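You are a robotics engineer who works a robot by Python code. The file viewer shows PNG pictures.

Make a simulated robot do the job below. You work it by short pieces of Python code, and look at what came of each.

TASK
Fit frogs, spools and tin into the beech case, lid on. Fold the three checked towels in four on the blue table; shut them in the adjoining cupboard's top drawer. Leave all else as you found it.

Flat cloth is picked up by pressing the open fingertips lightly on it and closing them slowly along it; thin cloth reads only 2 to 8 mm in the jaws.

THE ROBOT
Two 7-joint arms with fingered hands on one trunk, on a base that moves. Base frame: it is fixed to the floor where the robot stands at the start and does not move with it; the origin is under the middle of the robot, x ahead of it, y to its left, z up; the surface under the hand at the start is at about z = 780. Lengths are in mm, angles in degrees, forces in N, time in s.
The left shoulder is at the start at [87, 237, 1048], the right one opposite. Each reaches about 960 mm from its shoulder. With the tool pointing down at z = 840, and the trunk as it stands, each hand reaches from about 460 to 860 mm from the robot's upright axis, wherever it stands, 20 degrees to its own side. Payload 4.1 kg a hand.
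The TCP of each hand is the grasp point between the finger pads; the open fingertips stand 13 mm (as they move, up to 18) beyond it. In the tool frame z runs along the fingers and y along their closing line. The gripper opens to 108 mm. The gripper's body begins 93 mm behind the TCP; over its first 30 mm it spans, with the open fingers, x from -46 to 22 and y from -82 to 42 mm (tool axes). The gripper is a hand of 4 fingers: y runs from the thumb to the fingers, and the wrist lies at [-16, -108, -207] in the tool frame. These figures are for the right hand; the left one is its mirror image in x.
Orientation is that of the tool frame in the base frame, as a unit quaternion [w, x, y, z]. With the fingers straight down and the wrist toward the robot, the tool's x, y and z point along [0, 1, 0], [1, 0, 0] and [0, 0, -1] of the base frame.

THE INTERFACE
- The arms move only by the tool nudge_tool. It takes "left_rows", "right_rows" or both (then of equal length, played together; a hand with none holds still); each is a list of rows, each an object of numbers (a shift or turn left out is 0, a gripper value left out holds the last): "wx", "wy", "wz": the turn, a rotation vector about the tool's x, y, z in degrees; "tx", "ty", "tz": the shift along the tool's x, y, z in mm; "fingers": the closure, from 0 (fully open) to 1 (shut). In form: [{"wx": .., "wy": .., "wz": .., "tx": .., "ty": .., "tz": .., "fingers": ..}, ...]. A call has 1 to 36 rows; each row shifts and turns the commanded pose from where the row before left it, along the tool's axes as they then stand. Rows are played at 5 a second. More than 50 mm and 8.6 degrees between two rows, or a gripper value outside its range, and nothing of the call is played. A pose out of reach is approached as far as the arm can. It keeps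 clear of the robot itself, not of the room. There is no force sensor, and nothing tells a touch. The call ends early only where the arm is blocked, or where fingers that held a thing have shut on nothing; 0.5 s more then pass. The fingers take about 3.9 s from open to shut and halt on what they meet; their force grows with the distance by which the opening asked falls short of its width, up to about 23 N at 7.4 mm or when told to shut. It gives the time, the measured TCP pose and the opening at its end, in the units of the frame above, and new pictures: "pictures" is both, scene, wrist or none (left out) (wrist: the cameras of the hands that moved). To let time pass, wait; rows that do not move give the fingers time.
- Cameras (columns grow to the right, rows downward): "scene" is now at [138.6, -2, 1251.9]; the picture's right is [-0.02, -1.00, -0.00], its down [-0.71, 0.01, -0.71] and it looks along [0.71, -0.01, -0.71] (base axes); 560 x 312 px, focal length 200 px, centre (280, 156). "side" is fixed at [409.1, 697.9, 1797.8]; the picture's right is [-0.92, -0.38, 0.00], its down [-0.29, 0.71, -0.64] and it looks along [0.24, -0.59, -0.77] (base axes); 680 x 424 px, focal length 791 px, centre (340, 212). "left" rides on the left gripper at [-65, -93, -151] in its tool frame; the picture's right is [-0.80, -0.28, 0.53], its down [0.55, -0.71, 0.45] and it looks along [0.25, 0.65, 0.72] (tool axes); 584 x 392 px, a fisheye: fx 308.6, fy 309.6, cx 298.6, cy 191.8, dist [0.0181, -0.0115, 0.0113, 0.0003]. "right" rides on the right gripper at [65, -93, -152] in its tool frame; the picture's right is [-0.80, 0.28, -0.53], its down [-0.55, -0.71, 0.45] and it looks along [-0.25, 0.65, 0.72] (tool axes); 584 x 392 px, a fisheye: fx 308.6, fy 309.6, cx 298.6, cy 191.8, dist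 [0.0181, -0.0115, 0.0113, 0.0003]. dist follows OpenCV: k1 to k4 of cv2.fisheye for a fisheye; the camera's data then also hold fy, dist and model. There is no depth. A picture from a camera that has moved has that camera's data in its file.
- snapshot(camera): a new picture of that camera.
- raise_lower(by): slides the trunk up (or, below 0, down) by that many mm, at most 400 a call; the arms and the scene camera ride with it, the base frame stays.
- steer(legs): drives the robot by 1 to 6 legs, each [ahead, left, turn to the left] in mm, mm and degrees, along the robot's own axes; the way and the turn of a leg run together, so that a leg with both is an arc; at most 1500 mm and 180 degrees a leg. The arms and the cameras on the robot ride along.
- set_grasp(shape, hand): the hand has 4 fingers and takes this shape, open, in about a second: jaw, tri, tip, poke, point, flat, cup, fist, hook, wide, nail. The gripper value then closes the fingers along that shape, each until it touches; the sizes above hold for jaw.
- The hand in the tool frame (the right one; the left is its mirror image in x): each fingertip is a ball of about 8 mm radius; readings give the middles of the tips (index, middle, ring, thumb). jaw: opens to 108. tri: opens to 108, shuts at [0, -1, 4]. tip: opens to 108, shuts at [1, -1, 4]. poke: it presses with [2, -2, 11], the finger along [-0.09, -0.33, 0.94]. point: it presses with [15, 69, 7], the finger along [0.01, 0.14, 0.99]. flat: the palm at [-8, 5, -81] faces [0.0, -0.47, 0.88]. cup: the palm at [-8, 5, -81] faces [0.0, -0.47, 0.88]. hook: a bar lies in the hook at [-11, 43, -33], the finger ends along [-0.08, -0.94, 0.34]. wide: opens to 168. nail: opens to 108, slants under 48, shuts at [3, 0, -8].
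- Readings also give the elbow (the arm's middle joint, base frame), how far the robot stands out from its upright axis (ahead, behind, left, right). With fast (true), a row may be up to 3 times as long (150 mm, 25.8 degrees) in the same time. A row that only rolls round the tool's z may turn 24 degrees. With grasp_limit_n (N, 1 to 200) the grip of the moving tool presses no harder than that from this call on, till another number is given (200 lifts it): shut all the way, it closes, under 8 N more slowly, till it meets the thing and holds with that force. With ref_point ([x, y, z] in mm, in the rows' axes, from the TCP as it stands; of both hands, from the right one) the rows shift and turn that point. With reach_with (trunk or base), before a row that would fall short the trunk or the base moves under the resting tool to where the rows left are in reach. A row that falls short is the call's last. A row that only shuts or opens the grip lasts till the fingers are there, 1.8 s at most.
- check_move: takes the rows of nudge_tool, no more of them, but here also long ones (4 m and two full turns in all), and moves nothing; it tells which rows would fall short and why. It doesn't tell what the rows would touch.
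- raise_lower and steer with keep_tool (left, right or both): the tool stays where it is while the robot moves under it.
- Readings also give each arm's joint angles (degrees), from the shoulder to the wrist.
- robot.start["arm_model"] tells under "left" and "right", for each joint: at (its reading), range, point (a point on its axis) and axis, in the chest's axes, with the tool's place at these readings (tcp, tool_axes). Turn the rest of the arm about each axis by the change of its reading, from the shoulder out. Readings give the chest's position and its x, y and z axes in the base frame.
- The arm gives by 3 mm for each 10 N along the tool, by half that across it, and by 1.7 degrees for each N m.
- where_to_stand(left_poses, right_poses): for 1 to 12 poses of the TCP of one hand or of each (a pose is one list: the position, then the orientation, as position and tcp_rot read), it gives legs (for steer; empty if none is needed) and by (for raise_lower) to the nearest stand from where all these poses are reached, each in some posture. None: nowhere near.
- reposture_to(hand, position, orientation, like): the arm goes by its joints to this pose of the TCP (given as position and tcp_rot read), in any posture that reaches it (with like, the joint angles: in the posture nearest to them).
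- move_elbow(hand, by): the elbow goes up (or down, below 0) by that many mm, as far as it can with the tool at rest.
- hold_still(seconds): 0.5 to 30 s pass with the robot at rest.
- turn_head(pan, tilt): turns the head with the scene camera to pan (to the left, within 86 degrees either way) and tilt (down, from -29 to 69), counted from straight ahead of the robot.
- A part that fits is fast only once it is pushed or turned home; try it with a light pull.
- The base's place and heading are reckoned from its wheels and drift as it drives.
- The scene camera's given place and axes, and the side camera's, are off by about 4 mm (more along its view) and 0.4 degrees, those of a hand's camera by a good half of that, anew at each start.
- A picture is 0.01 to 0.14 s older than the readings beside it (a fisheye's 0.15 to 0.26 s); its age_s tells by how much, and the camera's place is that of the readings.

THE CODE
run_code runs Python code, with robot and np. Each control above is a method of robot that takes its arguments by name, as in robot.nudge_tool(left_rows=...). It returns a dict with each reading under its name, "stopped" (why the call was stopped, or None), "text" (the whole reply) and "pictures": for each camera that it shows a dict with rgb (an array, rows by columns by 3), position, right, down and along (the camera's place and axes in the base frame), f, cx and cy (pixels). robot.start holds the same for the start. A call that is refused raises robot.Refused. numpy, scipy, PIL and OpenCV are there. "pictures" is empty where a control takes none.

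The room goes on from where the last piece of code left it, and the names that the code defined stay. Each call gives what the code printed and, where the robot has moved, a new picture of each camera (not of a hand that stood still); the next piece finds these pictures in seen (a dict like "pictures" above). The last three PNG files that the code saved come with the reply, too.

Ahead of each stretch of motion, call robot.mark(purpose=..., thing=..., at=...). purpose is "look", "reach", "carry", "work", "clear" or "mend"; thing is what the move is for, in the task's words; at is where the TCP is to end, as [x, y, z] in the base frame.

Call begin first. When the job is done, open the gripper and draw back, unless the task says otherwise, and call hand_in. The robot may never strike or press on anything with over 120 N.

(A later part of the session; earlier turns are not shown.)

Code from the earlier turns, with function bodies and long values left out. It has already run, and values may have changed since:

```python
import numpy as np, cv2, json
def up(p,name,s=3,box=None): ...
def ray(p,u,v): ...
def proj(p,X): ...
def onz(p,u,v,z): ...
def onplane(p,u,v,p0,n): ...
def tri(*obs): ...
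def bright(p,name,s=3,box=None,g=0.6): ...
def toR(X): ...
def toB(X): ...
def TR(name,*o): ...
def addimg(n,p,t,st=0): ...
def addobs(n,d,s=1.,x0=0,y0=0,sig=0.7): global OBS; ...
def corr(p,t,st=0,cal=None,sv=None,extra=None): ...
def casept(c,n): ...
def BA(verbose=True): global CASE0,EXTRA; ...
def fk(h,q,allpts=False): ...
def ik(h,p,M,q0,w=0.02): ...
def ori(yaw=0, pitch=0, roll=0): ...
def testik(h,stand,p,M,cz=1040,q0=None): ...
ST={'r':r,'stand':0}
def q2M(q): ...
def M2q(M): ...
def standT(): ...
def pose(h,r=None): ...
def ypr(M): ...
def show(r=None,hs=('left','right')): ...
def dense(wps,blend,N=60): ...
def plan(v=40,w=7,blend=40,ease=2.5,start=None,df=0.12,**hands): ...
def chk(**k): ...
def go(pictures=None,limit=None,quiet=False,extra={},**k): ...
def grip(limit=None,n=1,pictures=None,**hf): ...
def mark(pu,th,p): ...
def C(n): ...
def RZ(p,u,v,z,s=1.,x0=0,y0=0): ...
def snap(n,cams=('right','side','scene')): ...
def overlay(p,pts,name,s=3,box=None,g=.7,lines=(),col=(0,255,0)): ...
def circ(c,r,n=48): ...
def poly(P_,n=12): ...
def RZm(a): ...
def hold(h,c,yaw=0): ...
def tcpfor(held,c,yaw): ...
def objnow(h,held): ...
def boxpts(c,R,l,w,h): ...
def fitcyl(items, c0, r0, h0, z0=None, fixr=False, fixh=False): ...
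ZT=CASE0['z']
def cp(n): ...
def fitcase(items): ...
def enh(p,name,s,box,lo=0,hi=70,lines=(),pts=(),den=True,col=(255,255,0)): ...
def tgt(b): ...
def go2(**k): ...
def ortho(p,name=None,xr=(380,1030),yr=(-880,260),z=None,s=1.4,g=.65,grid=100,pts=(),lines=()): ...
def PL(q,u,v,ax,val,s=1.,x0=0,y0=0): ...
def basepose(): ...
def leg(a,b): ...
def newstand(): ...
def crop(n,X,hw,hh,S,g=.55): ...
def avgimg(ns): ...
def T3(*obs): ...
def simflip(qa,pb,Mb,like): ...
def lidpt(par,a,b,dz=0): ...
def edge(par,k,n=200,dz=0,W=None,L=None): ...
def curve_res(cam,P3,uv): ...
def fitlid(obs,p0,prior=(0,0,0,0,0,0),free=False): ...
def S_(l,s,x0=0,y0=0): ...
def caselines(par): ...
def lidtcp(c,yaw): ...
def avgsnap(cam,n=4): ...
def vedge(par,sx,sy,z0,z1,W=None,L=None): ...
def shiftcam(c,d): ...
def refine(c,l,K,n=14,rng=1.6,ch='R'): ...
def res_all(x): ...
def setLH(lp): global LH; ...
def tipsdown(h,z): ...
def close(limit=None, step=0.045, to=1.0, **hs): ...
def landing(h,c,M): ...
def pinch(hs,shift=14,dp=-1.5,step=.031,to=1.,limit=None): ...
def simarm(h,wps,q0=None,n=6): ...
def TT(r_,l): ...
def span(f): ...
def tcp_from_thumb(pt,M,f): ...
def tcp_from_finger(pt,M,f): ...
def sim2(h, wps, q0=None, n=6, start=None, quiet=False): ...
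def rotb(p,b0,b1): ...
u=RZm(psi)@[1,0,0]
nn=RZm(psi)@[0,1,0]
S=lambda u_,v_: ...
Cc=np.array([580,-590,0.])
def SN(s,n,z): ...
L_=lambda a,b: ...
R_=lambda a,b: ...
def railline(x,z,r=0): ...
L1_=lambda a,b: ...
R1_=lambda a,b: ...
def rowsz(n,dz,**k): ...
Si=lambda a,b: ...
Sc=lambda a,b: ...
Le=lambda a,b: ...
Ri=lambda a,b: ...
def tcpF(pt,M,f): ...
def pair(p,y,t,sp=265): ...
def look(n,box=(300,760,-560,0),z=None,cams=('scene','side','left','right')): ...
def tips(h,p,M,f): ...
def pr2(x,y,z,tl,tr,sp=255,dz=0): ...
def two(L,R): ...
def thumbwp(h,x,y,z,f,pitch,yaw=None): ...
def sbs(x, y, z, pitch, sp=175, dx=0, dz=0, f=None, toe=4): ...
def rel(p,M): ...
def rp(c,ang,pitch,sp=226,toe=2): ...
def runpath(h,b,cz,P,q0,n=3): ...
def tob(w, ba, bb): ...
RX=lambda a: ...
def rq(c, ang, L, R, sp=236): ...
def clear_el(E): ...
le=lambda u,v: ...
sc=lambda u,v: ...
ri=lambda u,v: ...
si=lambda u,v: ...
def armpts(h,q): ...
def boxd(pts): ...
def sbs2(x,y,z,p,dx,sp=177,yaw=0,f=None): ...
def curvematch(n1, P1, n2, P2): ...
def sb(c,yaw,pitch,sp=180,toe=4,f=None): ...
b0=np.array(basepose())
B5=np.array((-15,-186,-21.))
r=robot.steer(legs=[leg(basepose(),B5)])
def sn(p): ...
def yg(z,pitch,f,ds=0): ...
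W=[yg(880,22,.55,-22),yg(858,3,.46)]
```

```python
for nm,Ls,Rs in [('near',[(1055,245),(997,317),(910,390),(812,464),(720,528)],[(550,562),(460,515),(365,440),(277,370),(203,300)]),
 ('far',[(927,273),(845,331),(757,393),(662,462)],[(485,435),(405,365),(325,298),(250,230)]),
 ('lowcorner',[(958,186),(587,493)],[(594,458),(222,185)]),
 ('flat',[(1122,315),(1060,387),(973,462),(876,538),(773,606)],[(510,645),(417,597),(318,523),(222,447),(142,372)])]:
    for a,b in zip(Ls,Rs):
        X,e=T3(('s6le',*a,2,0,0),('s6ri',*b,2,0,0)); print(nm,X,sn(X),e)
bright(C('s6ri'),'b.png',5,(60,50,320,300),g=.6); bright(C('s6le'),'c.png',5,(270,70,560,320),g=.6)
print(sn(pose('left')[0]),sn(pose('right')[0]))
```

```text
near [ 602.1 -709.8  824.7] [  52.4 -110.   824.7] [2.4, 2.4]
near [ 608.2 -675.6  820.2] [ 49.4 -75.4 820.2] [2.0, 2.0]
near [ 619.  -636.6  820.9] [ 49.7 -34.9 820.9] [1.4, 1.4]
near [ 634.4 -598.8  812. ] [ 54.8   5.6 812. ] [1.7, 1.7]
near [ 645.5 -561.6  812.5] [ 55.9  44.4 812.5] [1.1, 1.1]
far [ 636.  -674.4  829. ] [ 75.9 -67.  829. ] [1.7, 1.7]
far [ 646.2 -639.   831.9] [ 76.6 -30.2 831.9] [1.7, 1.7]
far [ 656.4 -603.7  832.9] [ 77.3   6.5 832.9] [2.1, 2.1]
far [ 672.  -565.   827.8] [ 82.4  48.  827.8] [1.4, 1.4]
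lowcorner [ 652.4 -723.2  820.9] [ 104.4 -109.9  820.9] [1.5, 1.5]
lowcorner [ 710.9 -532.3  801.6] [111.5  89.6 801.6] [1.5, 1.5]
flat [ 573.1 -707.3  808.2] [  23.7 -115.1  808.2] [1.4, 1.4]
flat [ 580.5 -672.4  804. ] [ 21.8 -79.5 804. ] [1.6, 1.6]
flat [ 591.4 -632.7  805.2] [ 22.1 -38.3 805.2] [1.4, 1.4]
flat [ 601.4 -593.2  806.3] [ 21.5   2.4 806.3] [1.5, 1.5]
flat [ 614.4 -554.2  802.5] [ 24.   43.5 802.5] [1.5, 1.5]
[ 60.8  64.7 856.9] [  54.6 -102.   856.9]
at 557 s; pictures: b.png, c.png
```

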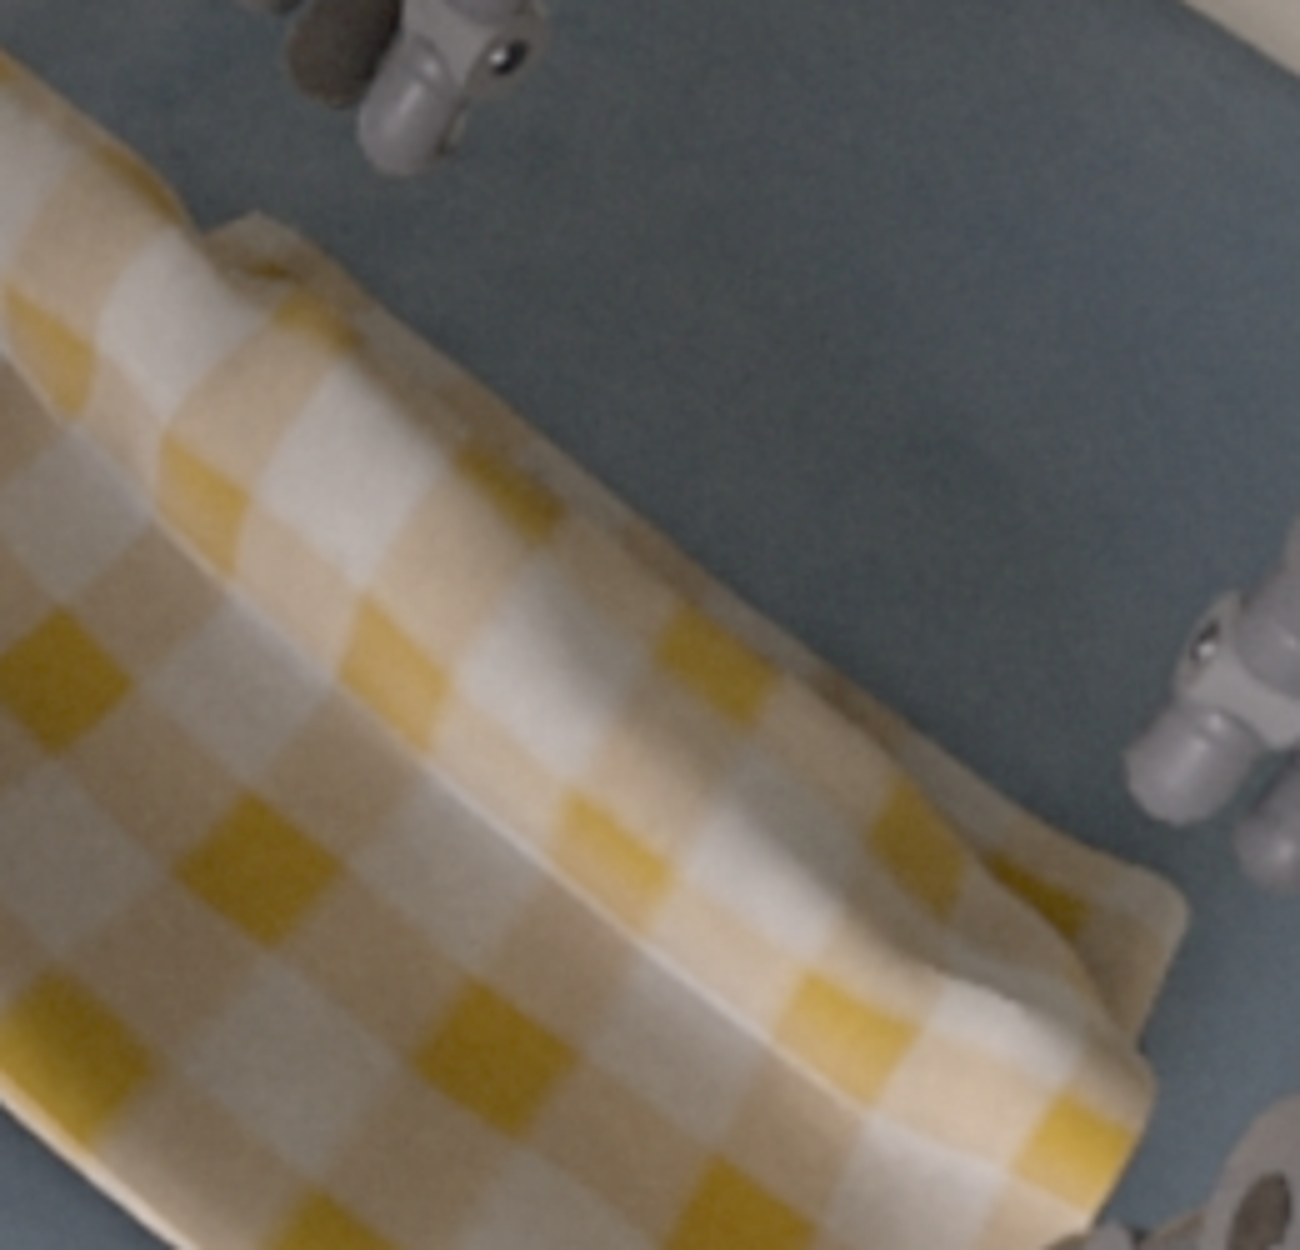

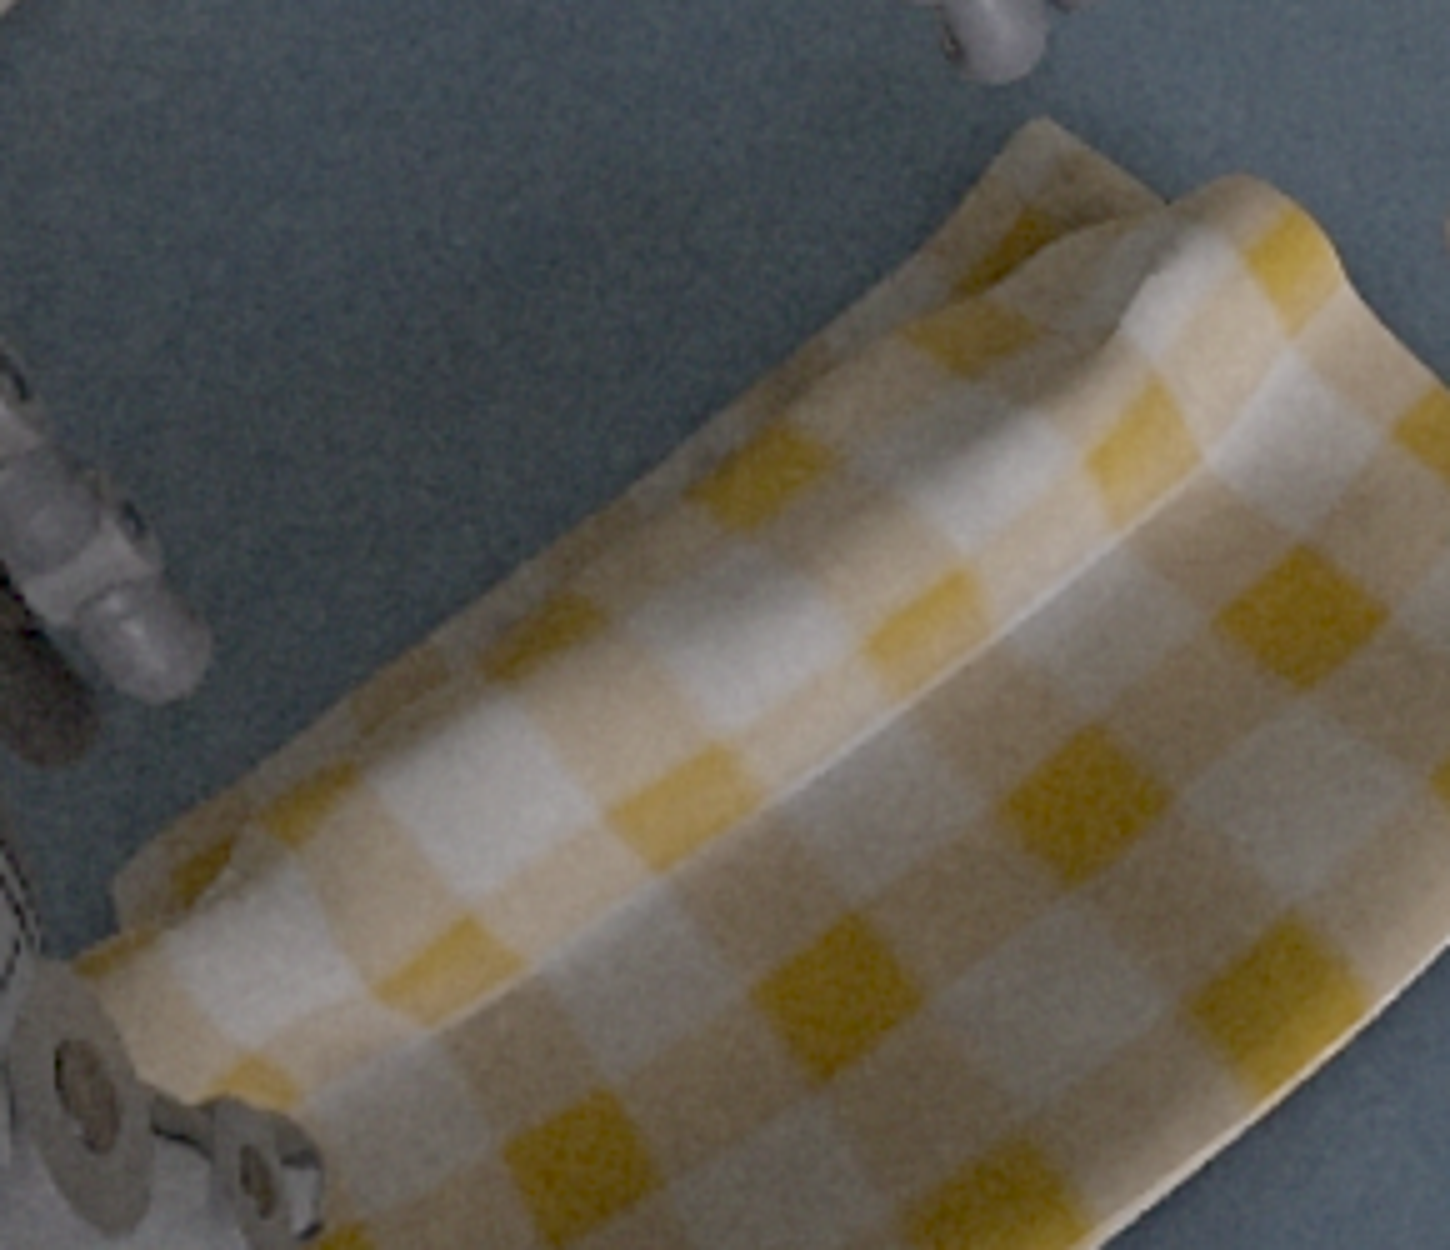

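```python
for nm,obs in [('near n46',[('s5le',912,440),('s5ri',300,464),('s6le',720,528),('s6ri',203,300)]),
 ('near n7',[('s5le',994,385),('s5ri',384,525),('s6le',812,464),('s6ri',277,370)]),
 ('near n-73',[('s5le',1128,275),('s5ri',556,640),('s6le',997,317),('s6ri',460,515)]),
 ('near n-110',[('s5ri',642,660),('s6le',1055,245),('s6ri',550,562)]),
 ('flat n46',[('s5le',957,492),('s5ri',253,514),('s6le',773,606),('s6ri',142,372)]),
 ('flat n-36',[('s5le',1125,358),('s5ri',455,648),('s6le',973,462),('s6ri',318,523)]),
 ('flat n-78',[('s5ri',552,700),('s6le',1060,387),('s6ri',417,597)])]:
    X,e=T3(*[(n,a,b,2,0,0) for n,a,b in obs]); print(nm,X,sn(X),e)
for z in (790,805,815): print(z,[sn(RZ(C(n),a,b,z,2)) for n,a,b in [('s6le',958,186),('s6ri',594,458),('s6le',587,493),('s6ri',222,185)]])
for z in (815,825): print('far',z,[sn(RZ(C(n),a,b,z,2)) for n,a,b in [('s6le',927,273),('s6ri',485,435),('s6le',662,462),('s6ri',250,230),('s6ri',575,522)]])
```

```text
near n46 [ 650.6 -559.5  802.3] [ 60.3  47.7 802.3] [3.1, 4.5, 2.5, 1.3]
near n7 [ 638.2 -599.3  802.1] [ 58.6   6.1 802.1] [3.7, 3.8, 3.0, 2.1]
near n-73 [ 615.3 -683.6  800.5] [ 58.3 -81.3 800.5] [4.1, 5.7, 4.3, 2.9]
near n-110 [ 609.6 -721.4  805.6] [  62.6 -119.3  805.6] [1.2, 4.0, 3.2]
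flat n46 [ 618.9 -551.1  789.6] [ 27.5  47.6 789.6] [2.9, 4.5, 3.2, 1.5]
flat n-36 [ 594.6 -635.5  790.7] [ 25.9 -40.2 790.7] [3.5, 3.9, 3.0, 2.5]
flat n-78 [ 585.  -678.1  786.9] [ 27.6 -83.8 786.9] [1.5, 3.5, 2.1]
790 [array([ 131.9, -130.7,  790. ]), array([ 128.7, -120.2,  790. ]), array([122.5,  94.5, 790. ]), array([118.8,  96.8, 790. ])]
805 [array([ 119.5, -121. ,  805. ]), array([ 116., -115.,  805.]), array([110.7,  88.5, 805. ]), array([106.7,  86.8, 805. ])]
815 [array([ 111.2, -114.5,  815. ]), array([ 107.4, -111.5,  815. ]), array([102.9,  84.4, 815. ]), array([ 98.7,  80. , 815. ])]
far 815 [array([ 87.9, -73.7, 815. ]), array([ 83.9, -68.5, 815. ]), array([ 93.6,  50.9, 815. ]), array([ 90.4,  54.5, 815. ]), array([  76. , -115.4,  815. ])]
far 825 [array([ 80.8, -69.3, 825. ]), array([ 76.7, -67.3, 825. ]), array([ 86.3,  48.7, 825. ]), array([ 82.8,  49.1, 825. ]), array([  69.1, -111.7,  825. ])]
at 557 s; pictures: none, as the robot has not moved
```

```python
ML=ori(-15-5.5,1,0); MR=ori(-15+5.5,1,0)
go2(left=[(SN(75,68,835),ML,.46),(SN(75,68,805),ML,.46)],right=[(SN(68,-97,838),MR,.53),(SN(68,-97,809),MR,.53)],v=14,blend=12)
look('s7',cams=('left','right','side'))
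bright(C('s7ri'),'b.png',2,g=.6); bright(C('s7le'),'c.png',2,g=.6); bright(C('s7si'),'a.png',8,(560,0,680,80))
```

```text
left [ 670.7 -543.4  805.3] ypr [-20.7   1.    0.3] w 57.3 q [ 61.3   2.  -52.8  62.6  16.2 -77.   62.8] elb [ 433.3 -178.1  969. ]
right [ 621.  -701.1  809.2] ypr [-9.7  0.9  0.2] w 50.6 q [  90.4   54.5 -124.6   88.9   41.2  -19.9   88.8] elb [ 218.1 -741.5 1214. ]
t 559.1 stopped None chest [  -1.  -185.6 1146. ]
at 559 s; pictures: scene, right, left, side, b.png, c.png, a.png
```

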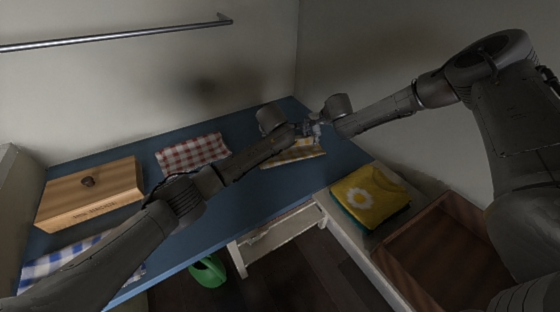

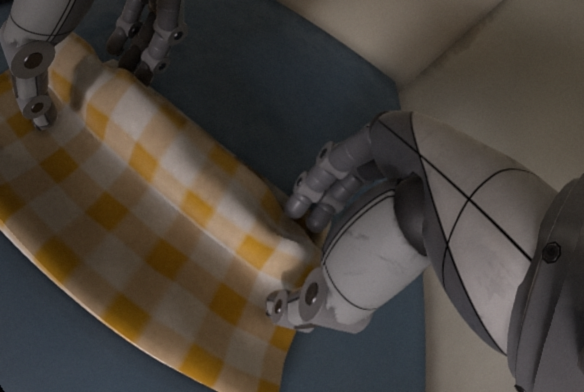

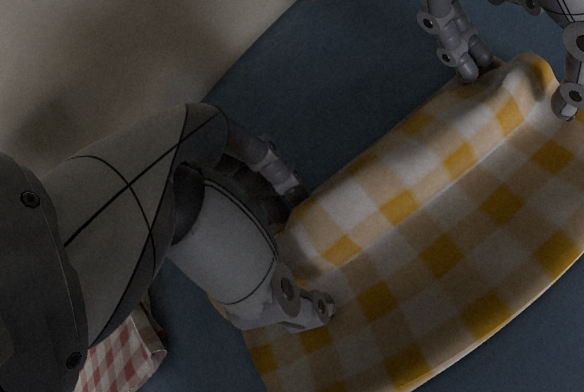

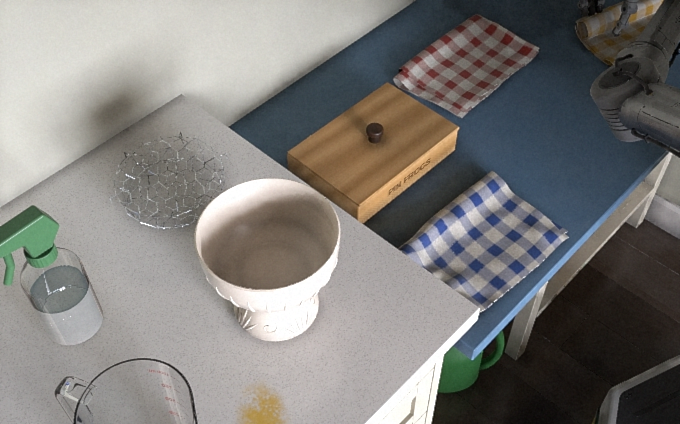

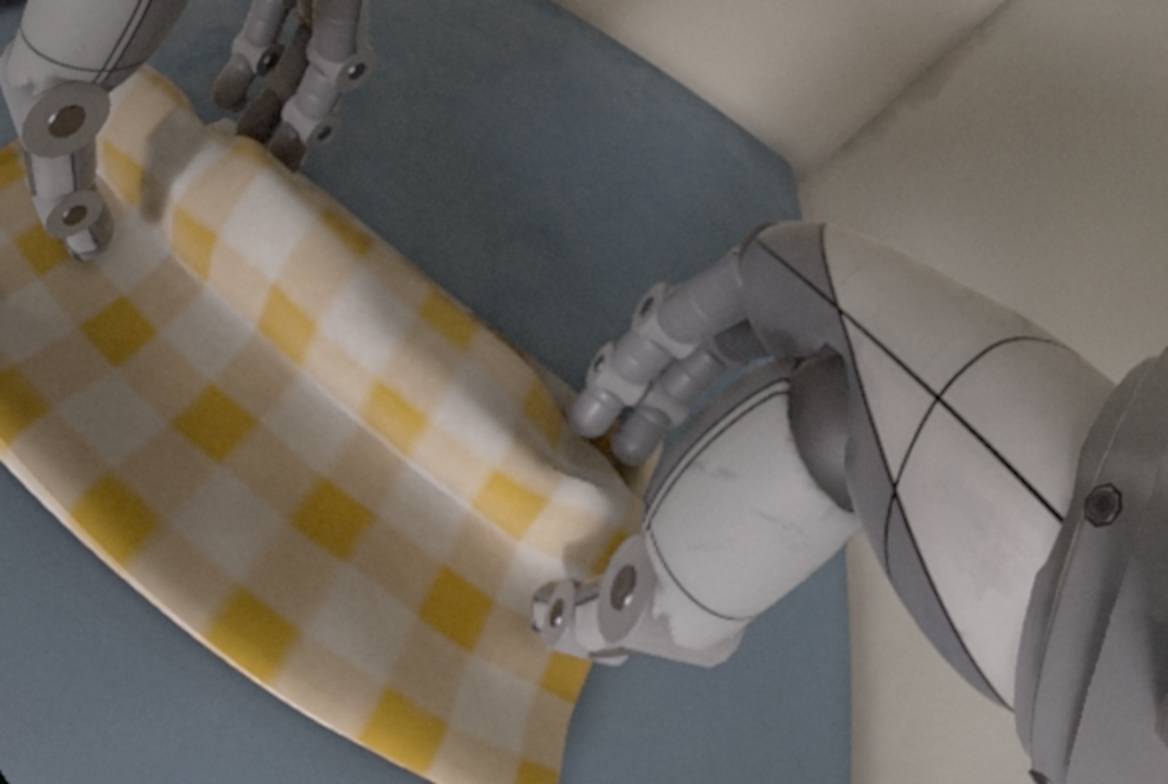

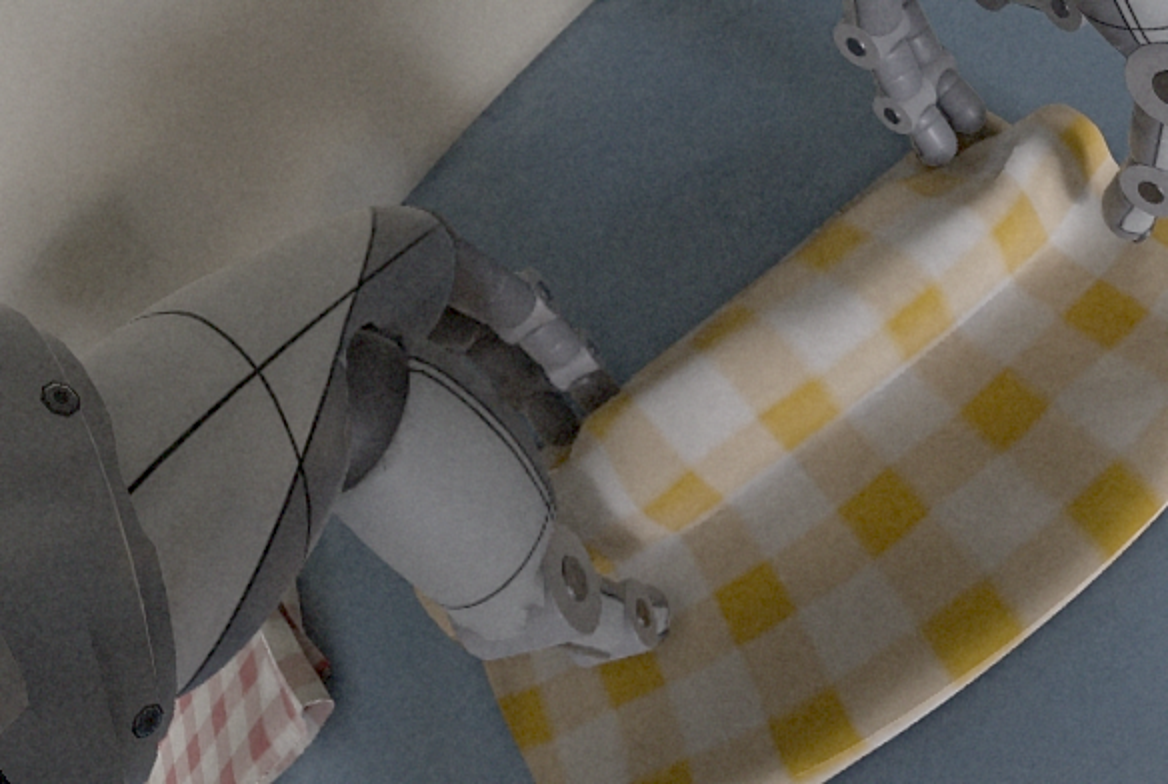

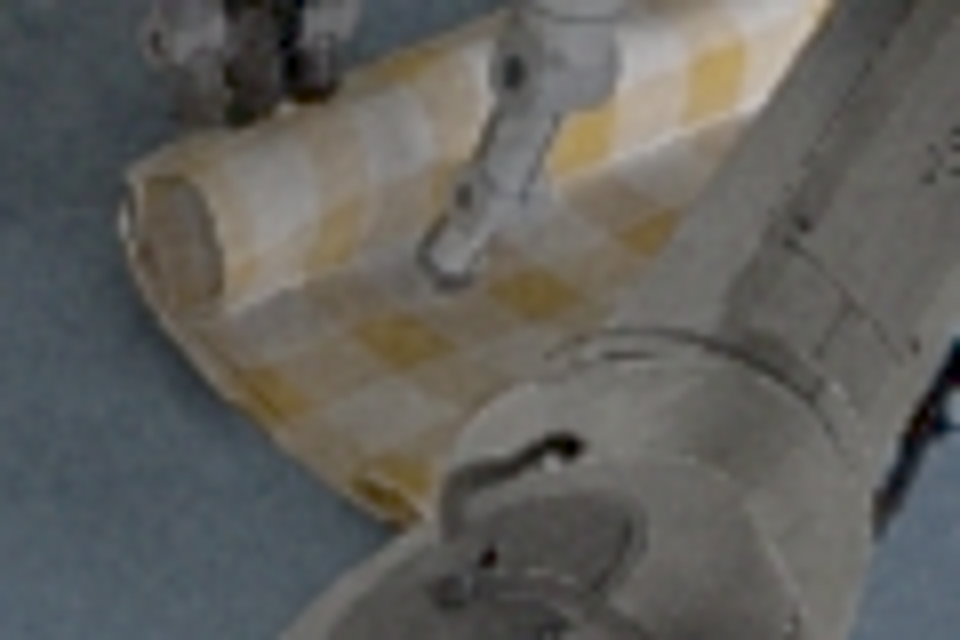

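```python
go2(left=[(SN(75,68,804),ML,.52),(SN(74,68,803.5),ML,1.)],right=[(SN(70,-97,804),MR,.56),(SN(68,-97,804),MR,1.)],v=4,blend=2,df=.04,ease=0,limit=200)
r=robot.hold_still(seconds=.5); ST['r']=r; show()
look('s8',cams=('left','right','side'))
bright(C('s8ri'),'b.png',2,g=.6); bright(C('s8le'),'c.png',2,g=.6); bright(C('s8si'),'a.png',8,(560,0,680,80))
```

```text
left [ 668.7 -543.   803.3] ypr [-20.7   1.    0.3] w 9.3 q [ 61.    2.  -52.9  63.   15.9 -77.1  63. ] elb [ 432.9 -177.2  967. ]
right [ 620.3 -701.2  804. ] ypr [-9.9  0.9  0.2] w 6.1 q [  89.5   54.4 -124.    88.6   40.5  -20.    89. ] elb [ 218.5 -742.4 1209. ]
t 563.7 stopped None chest [  -1.2 -185.6 1146. ]
left [ 668.8 -542.9  803.4] ypr [-20.7   1.    0.3] w 8.3 q [ 61.    2.  -52.9  63.   15.9 -77.1  63. ] elb [ 432.9 -177.2  967. ]
right [ 620.3 -701.2  804.1] ypr [-9.9  0.9  0.2] w 3.5 q [  89.5   54.4 -124.    88.6   40.6  -20.    89. ] elb [ 218.5 -742.4 1209. ]
t 564.3 stopped None chest [  -1.2 -185.6 1146. ]
at 564 s; pictures: scene, right, left, side, b.png, c.png, a.png
```

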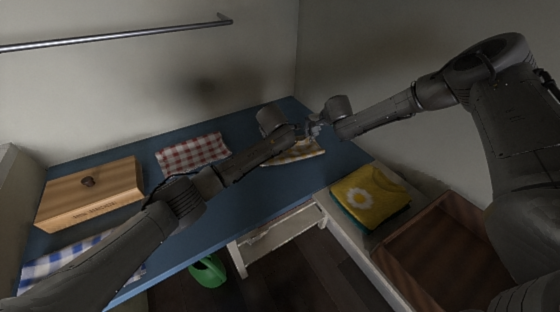

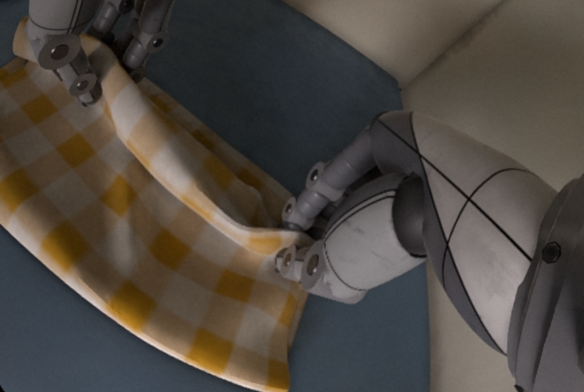

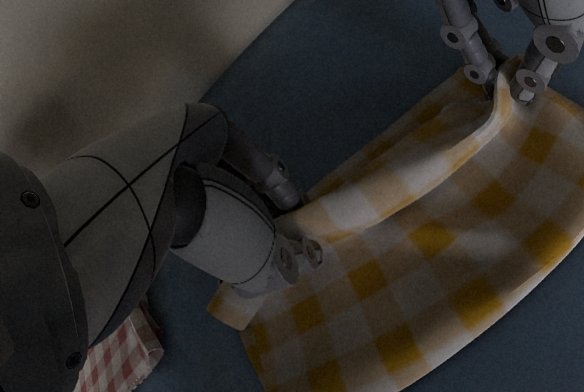

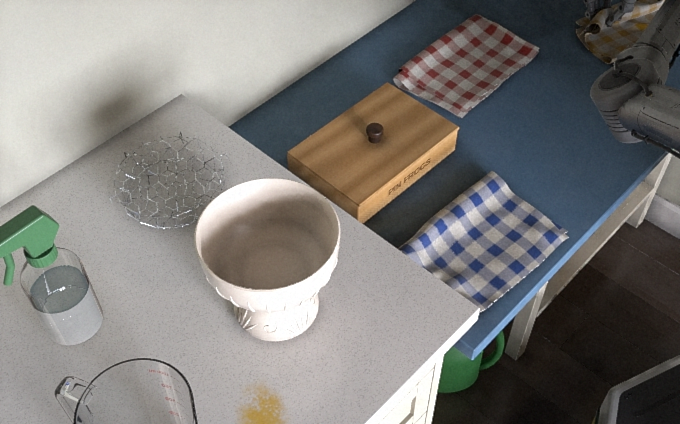

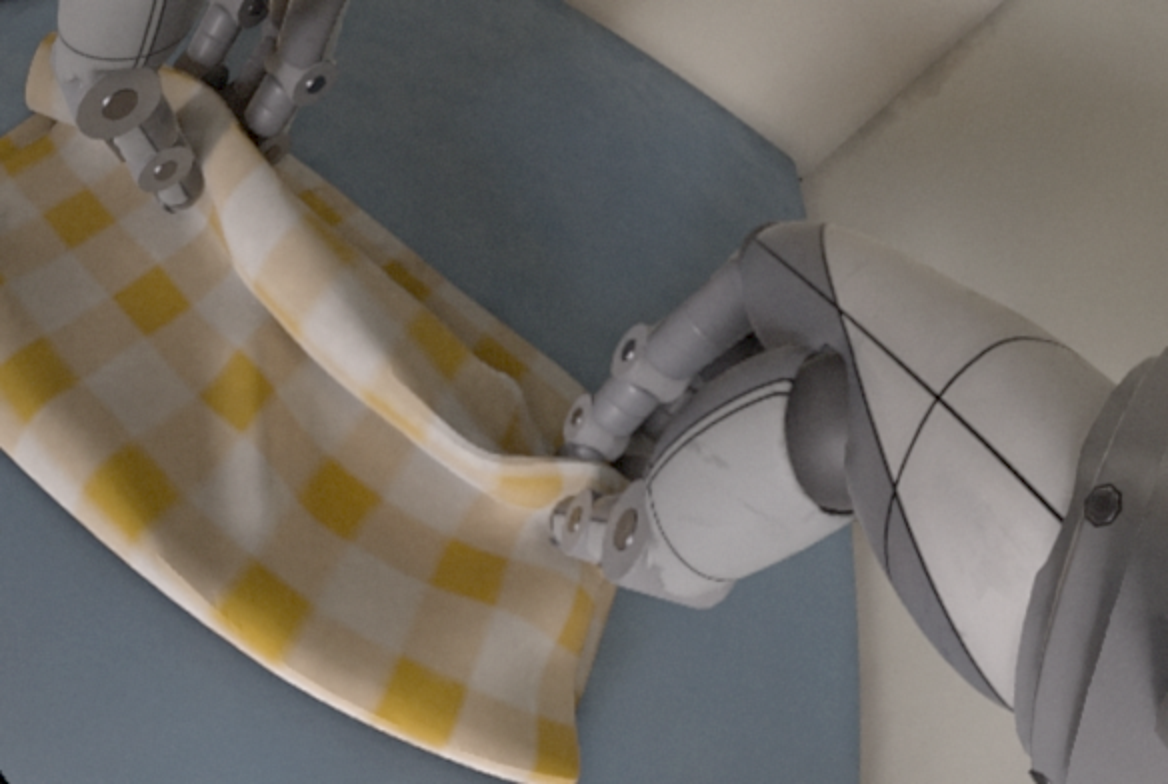

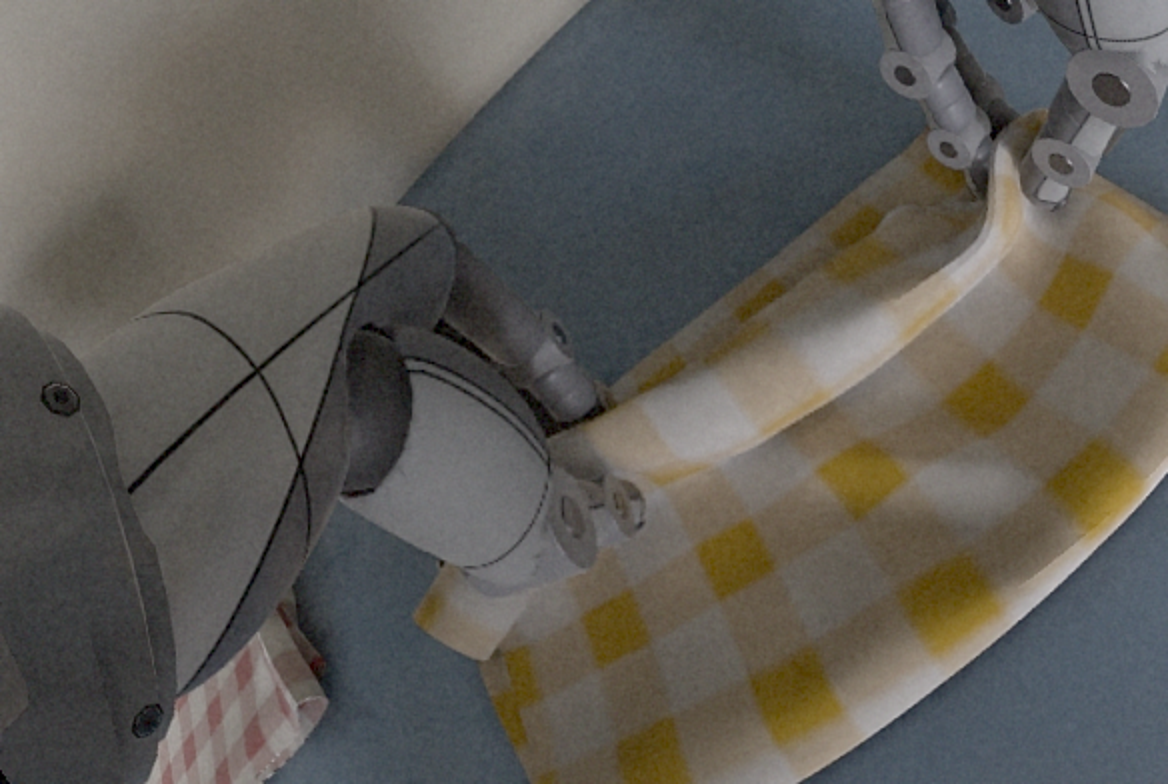

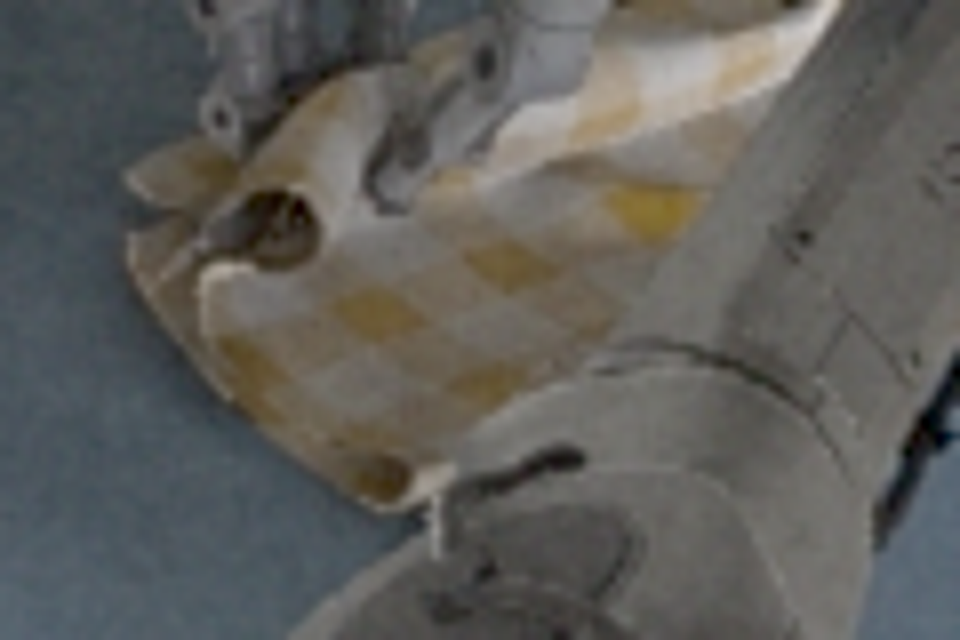

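```python
c0=(pose('left')[0]+pose('right')[0])/2; d=pose('left')[0]-pose('right')[0]; print(c0,np.degrees(np.arctan2(-d[0],d[1])),np.linalg.norm(d))
SP=166
PL1=[sb(c0+[-12,3,45],-16.5,5,SP,5.5),sb(c0+[-60,14,125],-15,17,SP,5.5)]
PL2=[sb((520,-590,1020),-12,27,SP,5.5),sb((475,-580,1060),-8,30,SP,5.5)]
for i,h in enumerate(('left','right')): simarm(h,[w[i][:2] for w in PL1+PL2])
mark('carry','yellow checked towel',PL2[-1][0][0])
go2(left=[w[0] for w in PL1],right=[w[1] for w in PL1],v=20,blend=25)
look('s9')
bright(C('s9ri'),'b.png',2,g=.6); bright(C('s9le'),'c.png',2,g=.6); bright(C('s9si'),'a.png',6,(540,0,680,110))
```

```text
[ 644.6 -622.1  803.7] -17.01667575345223 165.56901884108632
left [ 656. -540.  849.] q [ 60.   4. -52.  72.  14. -81.  64.] e 0.0 el [ 448. -162.  966.] wr [ 546. -477. 1045.]
left [ 606. -528.  929.] q [ 58.   6. -54.  91.   2. -93.  69.] e 0.0 el [ 450. -147.  957.] wr [ 458. -455. 1095.]
left [ 537. -509. 1020.] q [  61.    4.  -57.  104.   -7. -110.   71.] e 0.0 el [ 448. -167.  972.] wr [ 361. -436. 1155.]
left [ 487. -498. 1060.] q [  52.  -15.  -45.  103.  -35. -112.   48.] e 0.0 el [ 343. -235.  921.] wr [ 299. -436. 1185.]
right [ 609. -699.  849.] q [  90.   60. -121.   95.   35.  -25.   92.] e 0.0 el [ 199. -756. 1224.] wr [ 482. -690. 1045.]
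right [ 563. -688.  929.] q [  86.   74. -111.  111.   14.  -33.  101.] e 0.0 el [ 112. -795. 1233.] wr [ 399. -677. 1095.]
right [ 503. -671. 1020.] q [  87.   88. -106.  126.    4.  -35.  103.] e 0.0 el [  21. -807. 1256.] wr [ 312. -666. 1155.]
right [ 463. -662. 1060.] q [  89.   97. -105.  132.    2.  -30.  101.] e 0.0 el [ -34. -803. 1268.] wr [ 266. -670. 1185.]
left [ 605.7 -527.1  929.1] ypr [-20.1  17.2  -0.4] w 6.7 q [ 58.9   6.8 -55.   92.    2.  -94.2  70.1] elb [ 444.8 -146.1  960. ]
right [ 561.8 -687.7  928.1] ypr [-8.8 17.  -0.5] w 1.9 q [  86.1   74.9 -109.6  112.7   13.6  -33.4   99.8] elb [  98.6 -798.7 1232. ]
t 567.7 stopped None chest [  -1.8 -185.6 1147. ]
at 568 s; pictures: scene, right, left, side, b.png, c.png, a.png
```

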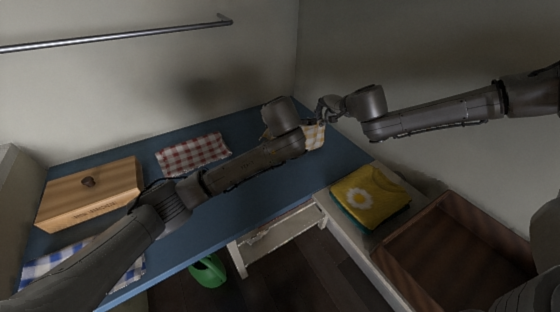

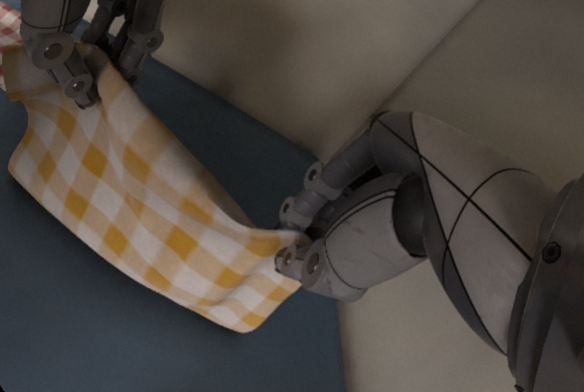

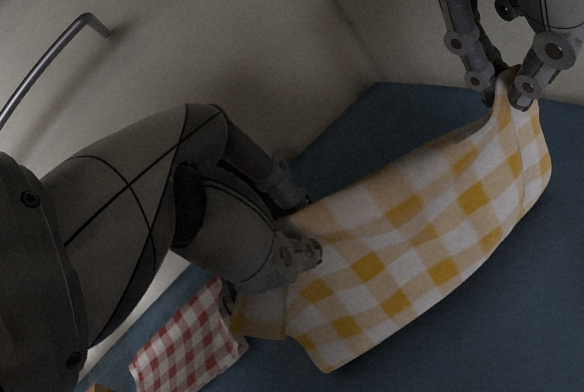

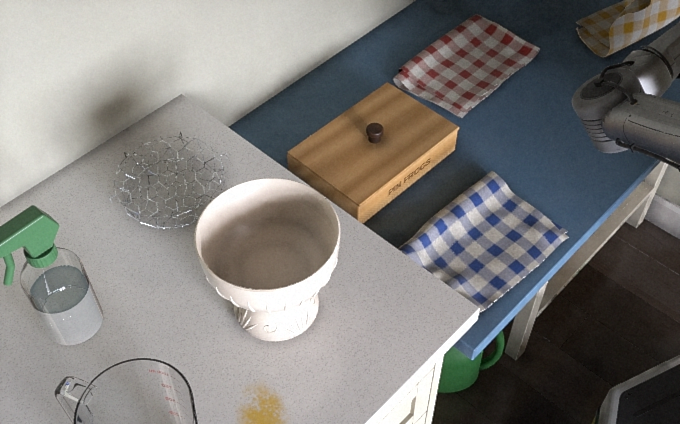

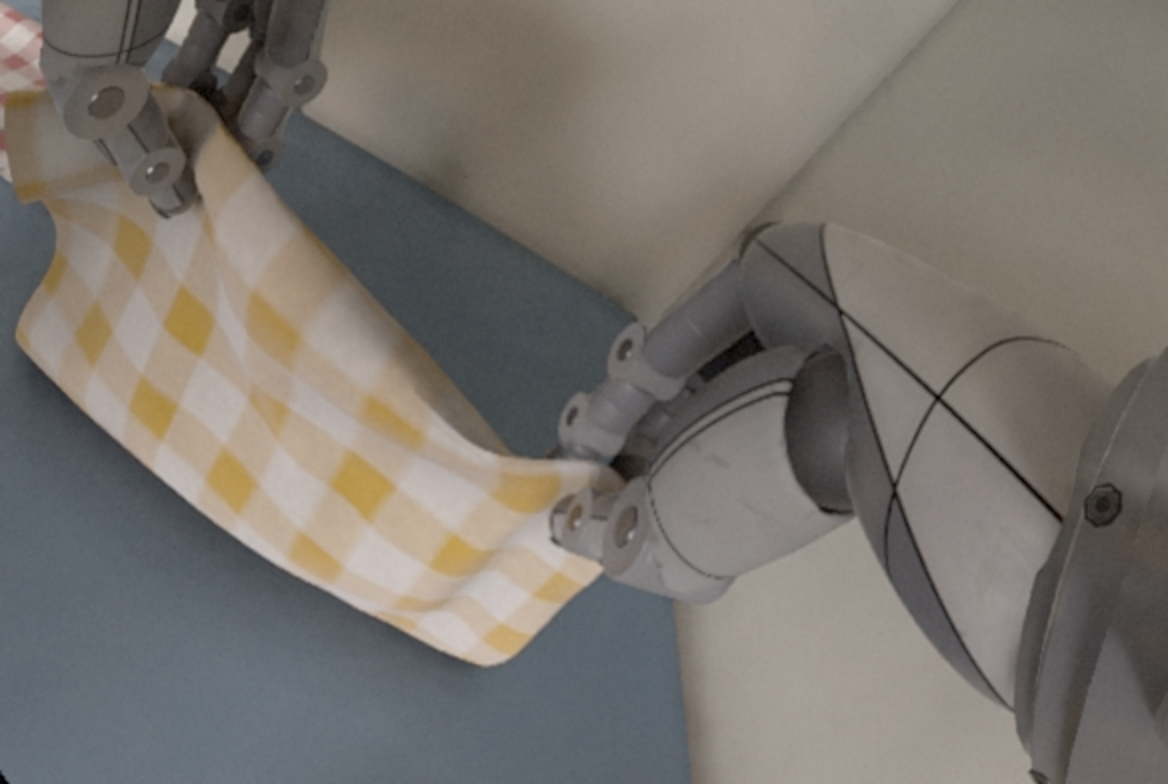

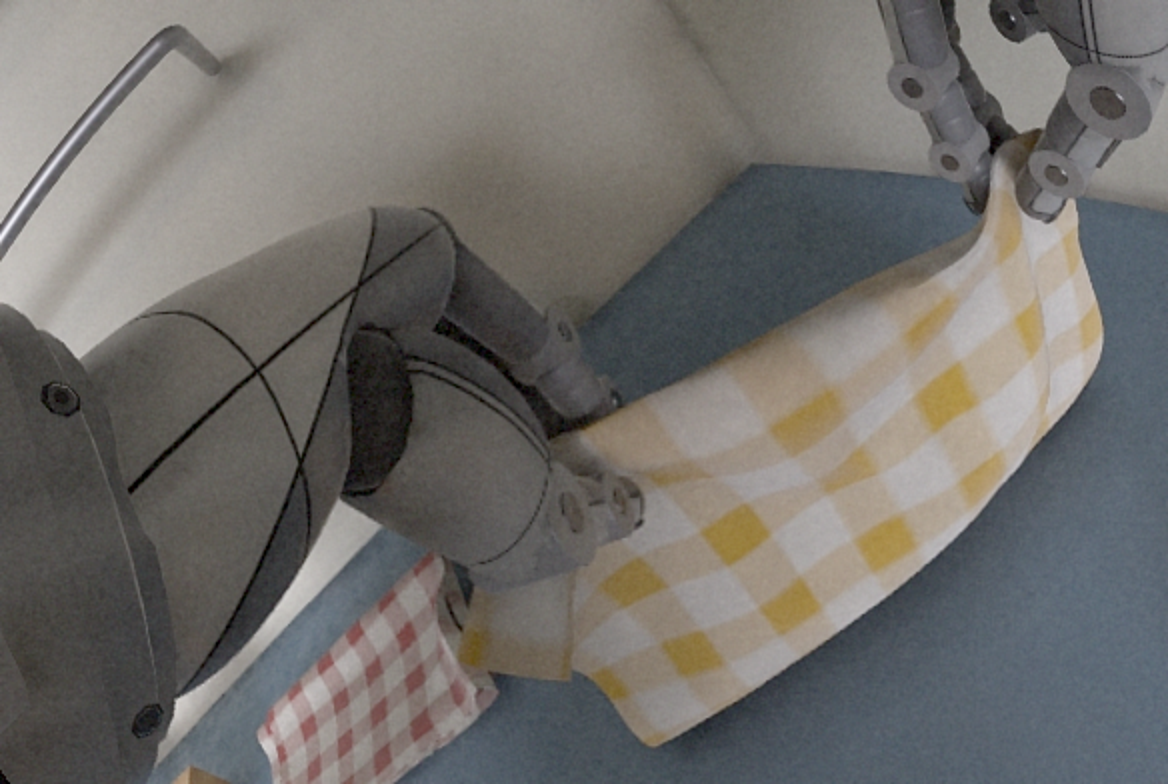

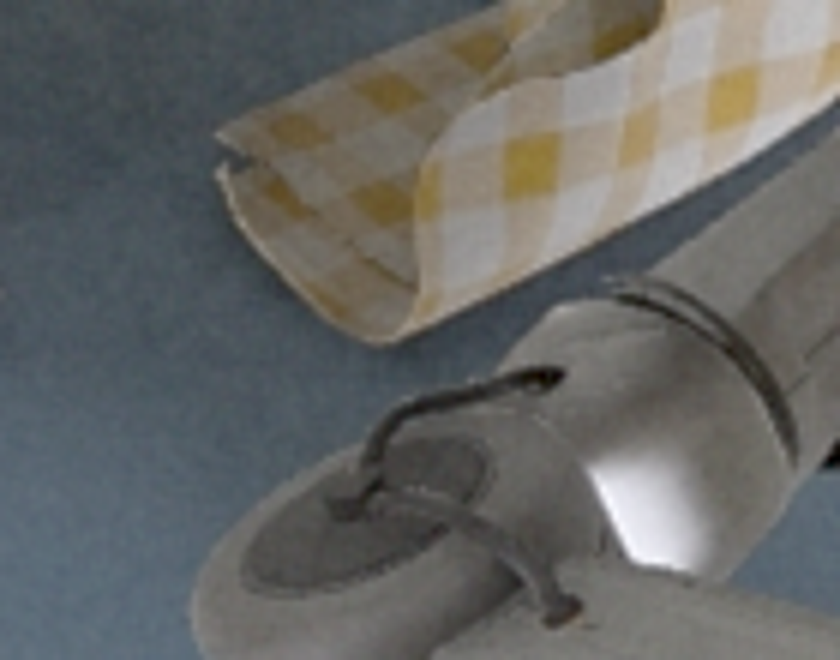

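```python
for nm,a,b in [('in corner',217,135),('in',300,205),('in',350,245),('in',410,285),('out corner',222,172),('out',250,240),('out',300,292)]:
    print(nm,sn(RZ(C('s9si'),a,b,ZT+4,6,540,0)))
ortho(C('s9si'),'a.png',xr=(560,760),yr=(-640,-420),z=ZT+4,s=4,grid=20)
```

```text
in corner [115.6  99.5 786.6]
in [ 71.4 102.4 786.6]
in [ 46.3 103.4 786.6]
in [ 19.9 101.4 786.6]
out corner [ 99.2 112.3 786.6]
out [ 66.3 130.  786.6]
out [ 36.7 135.1 786.6]
at 568 s; pictures: a.png
```

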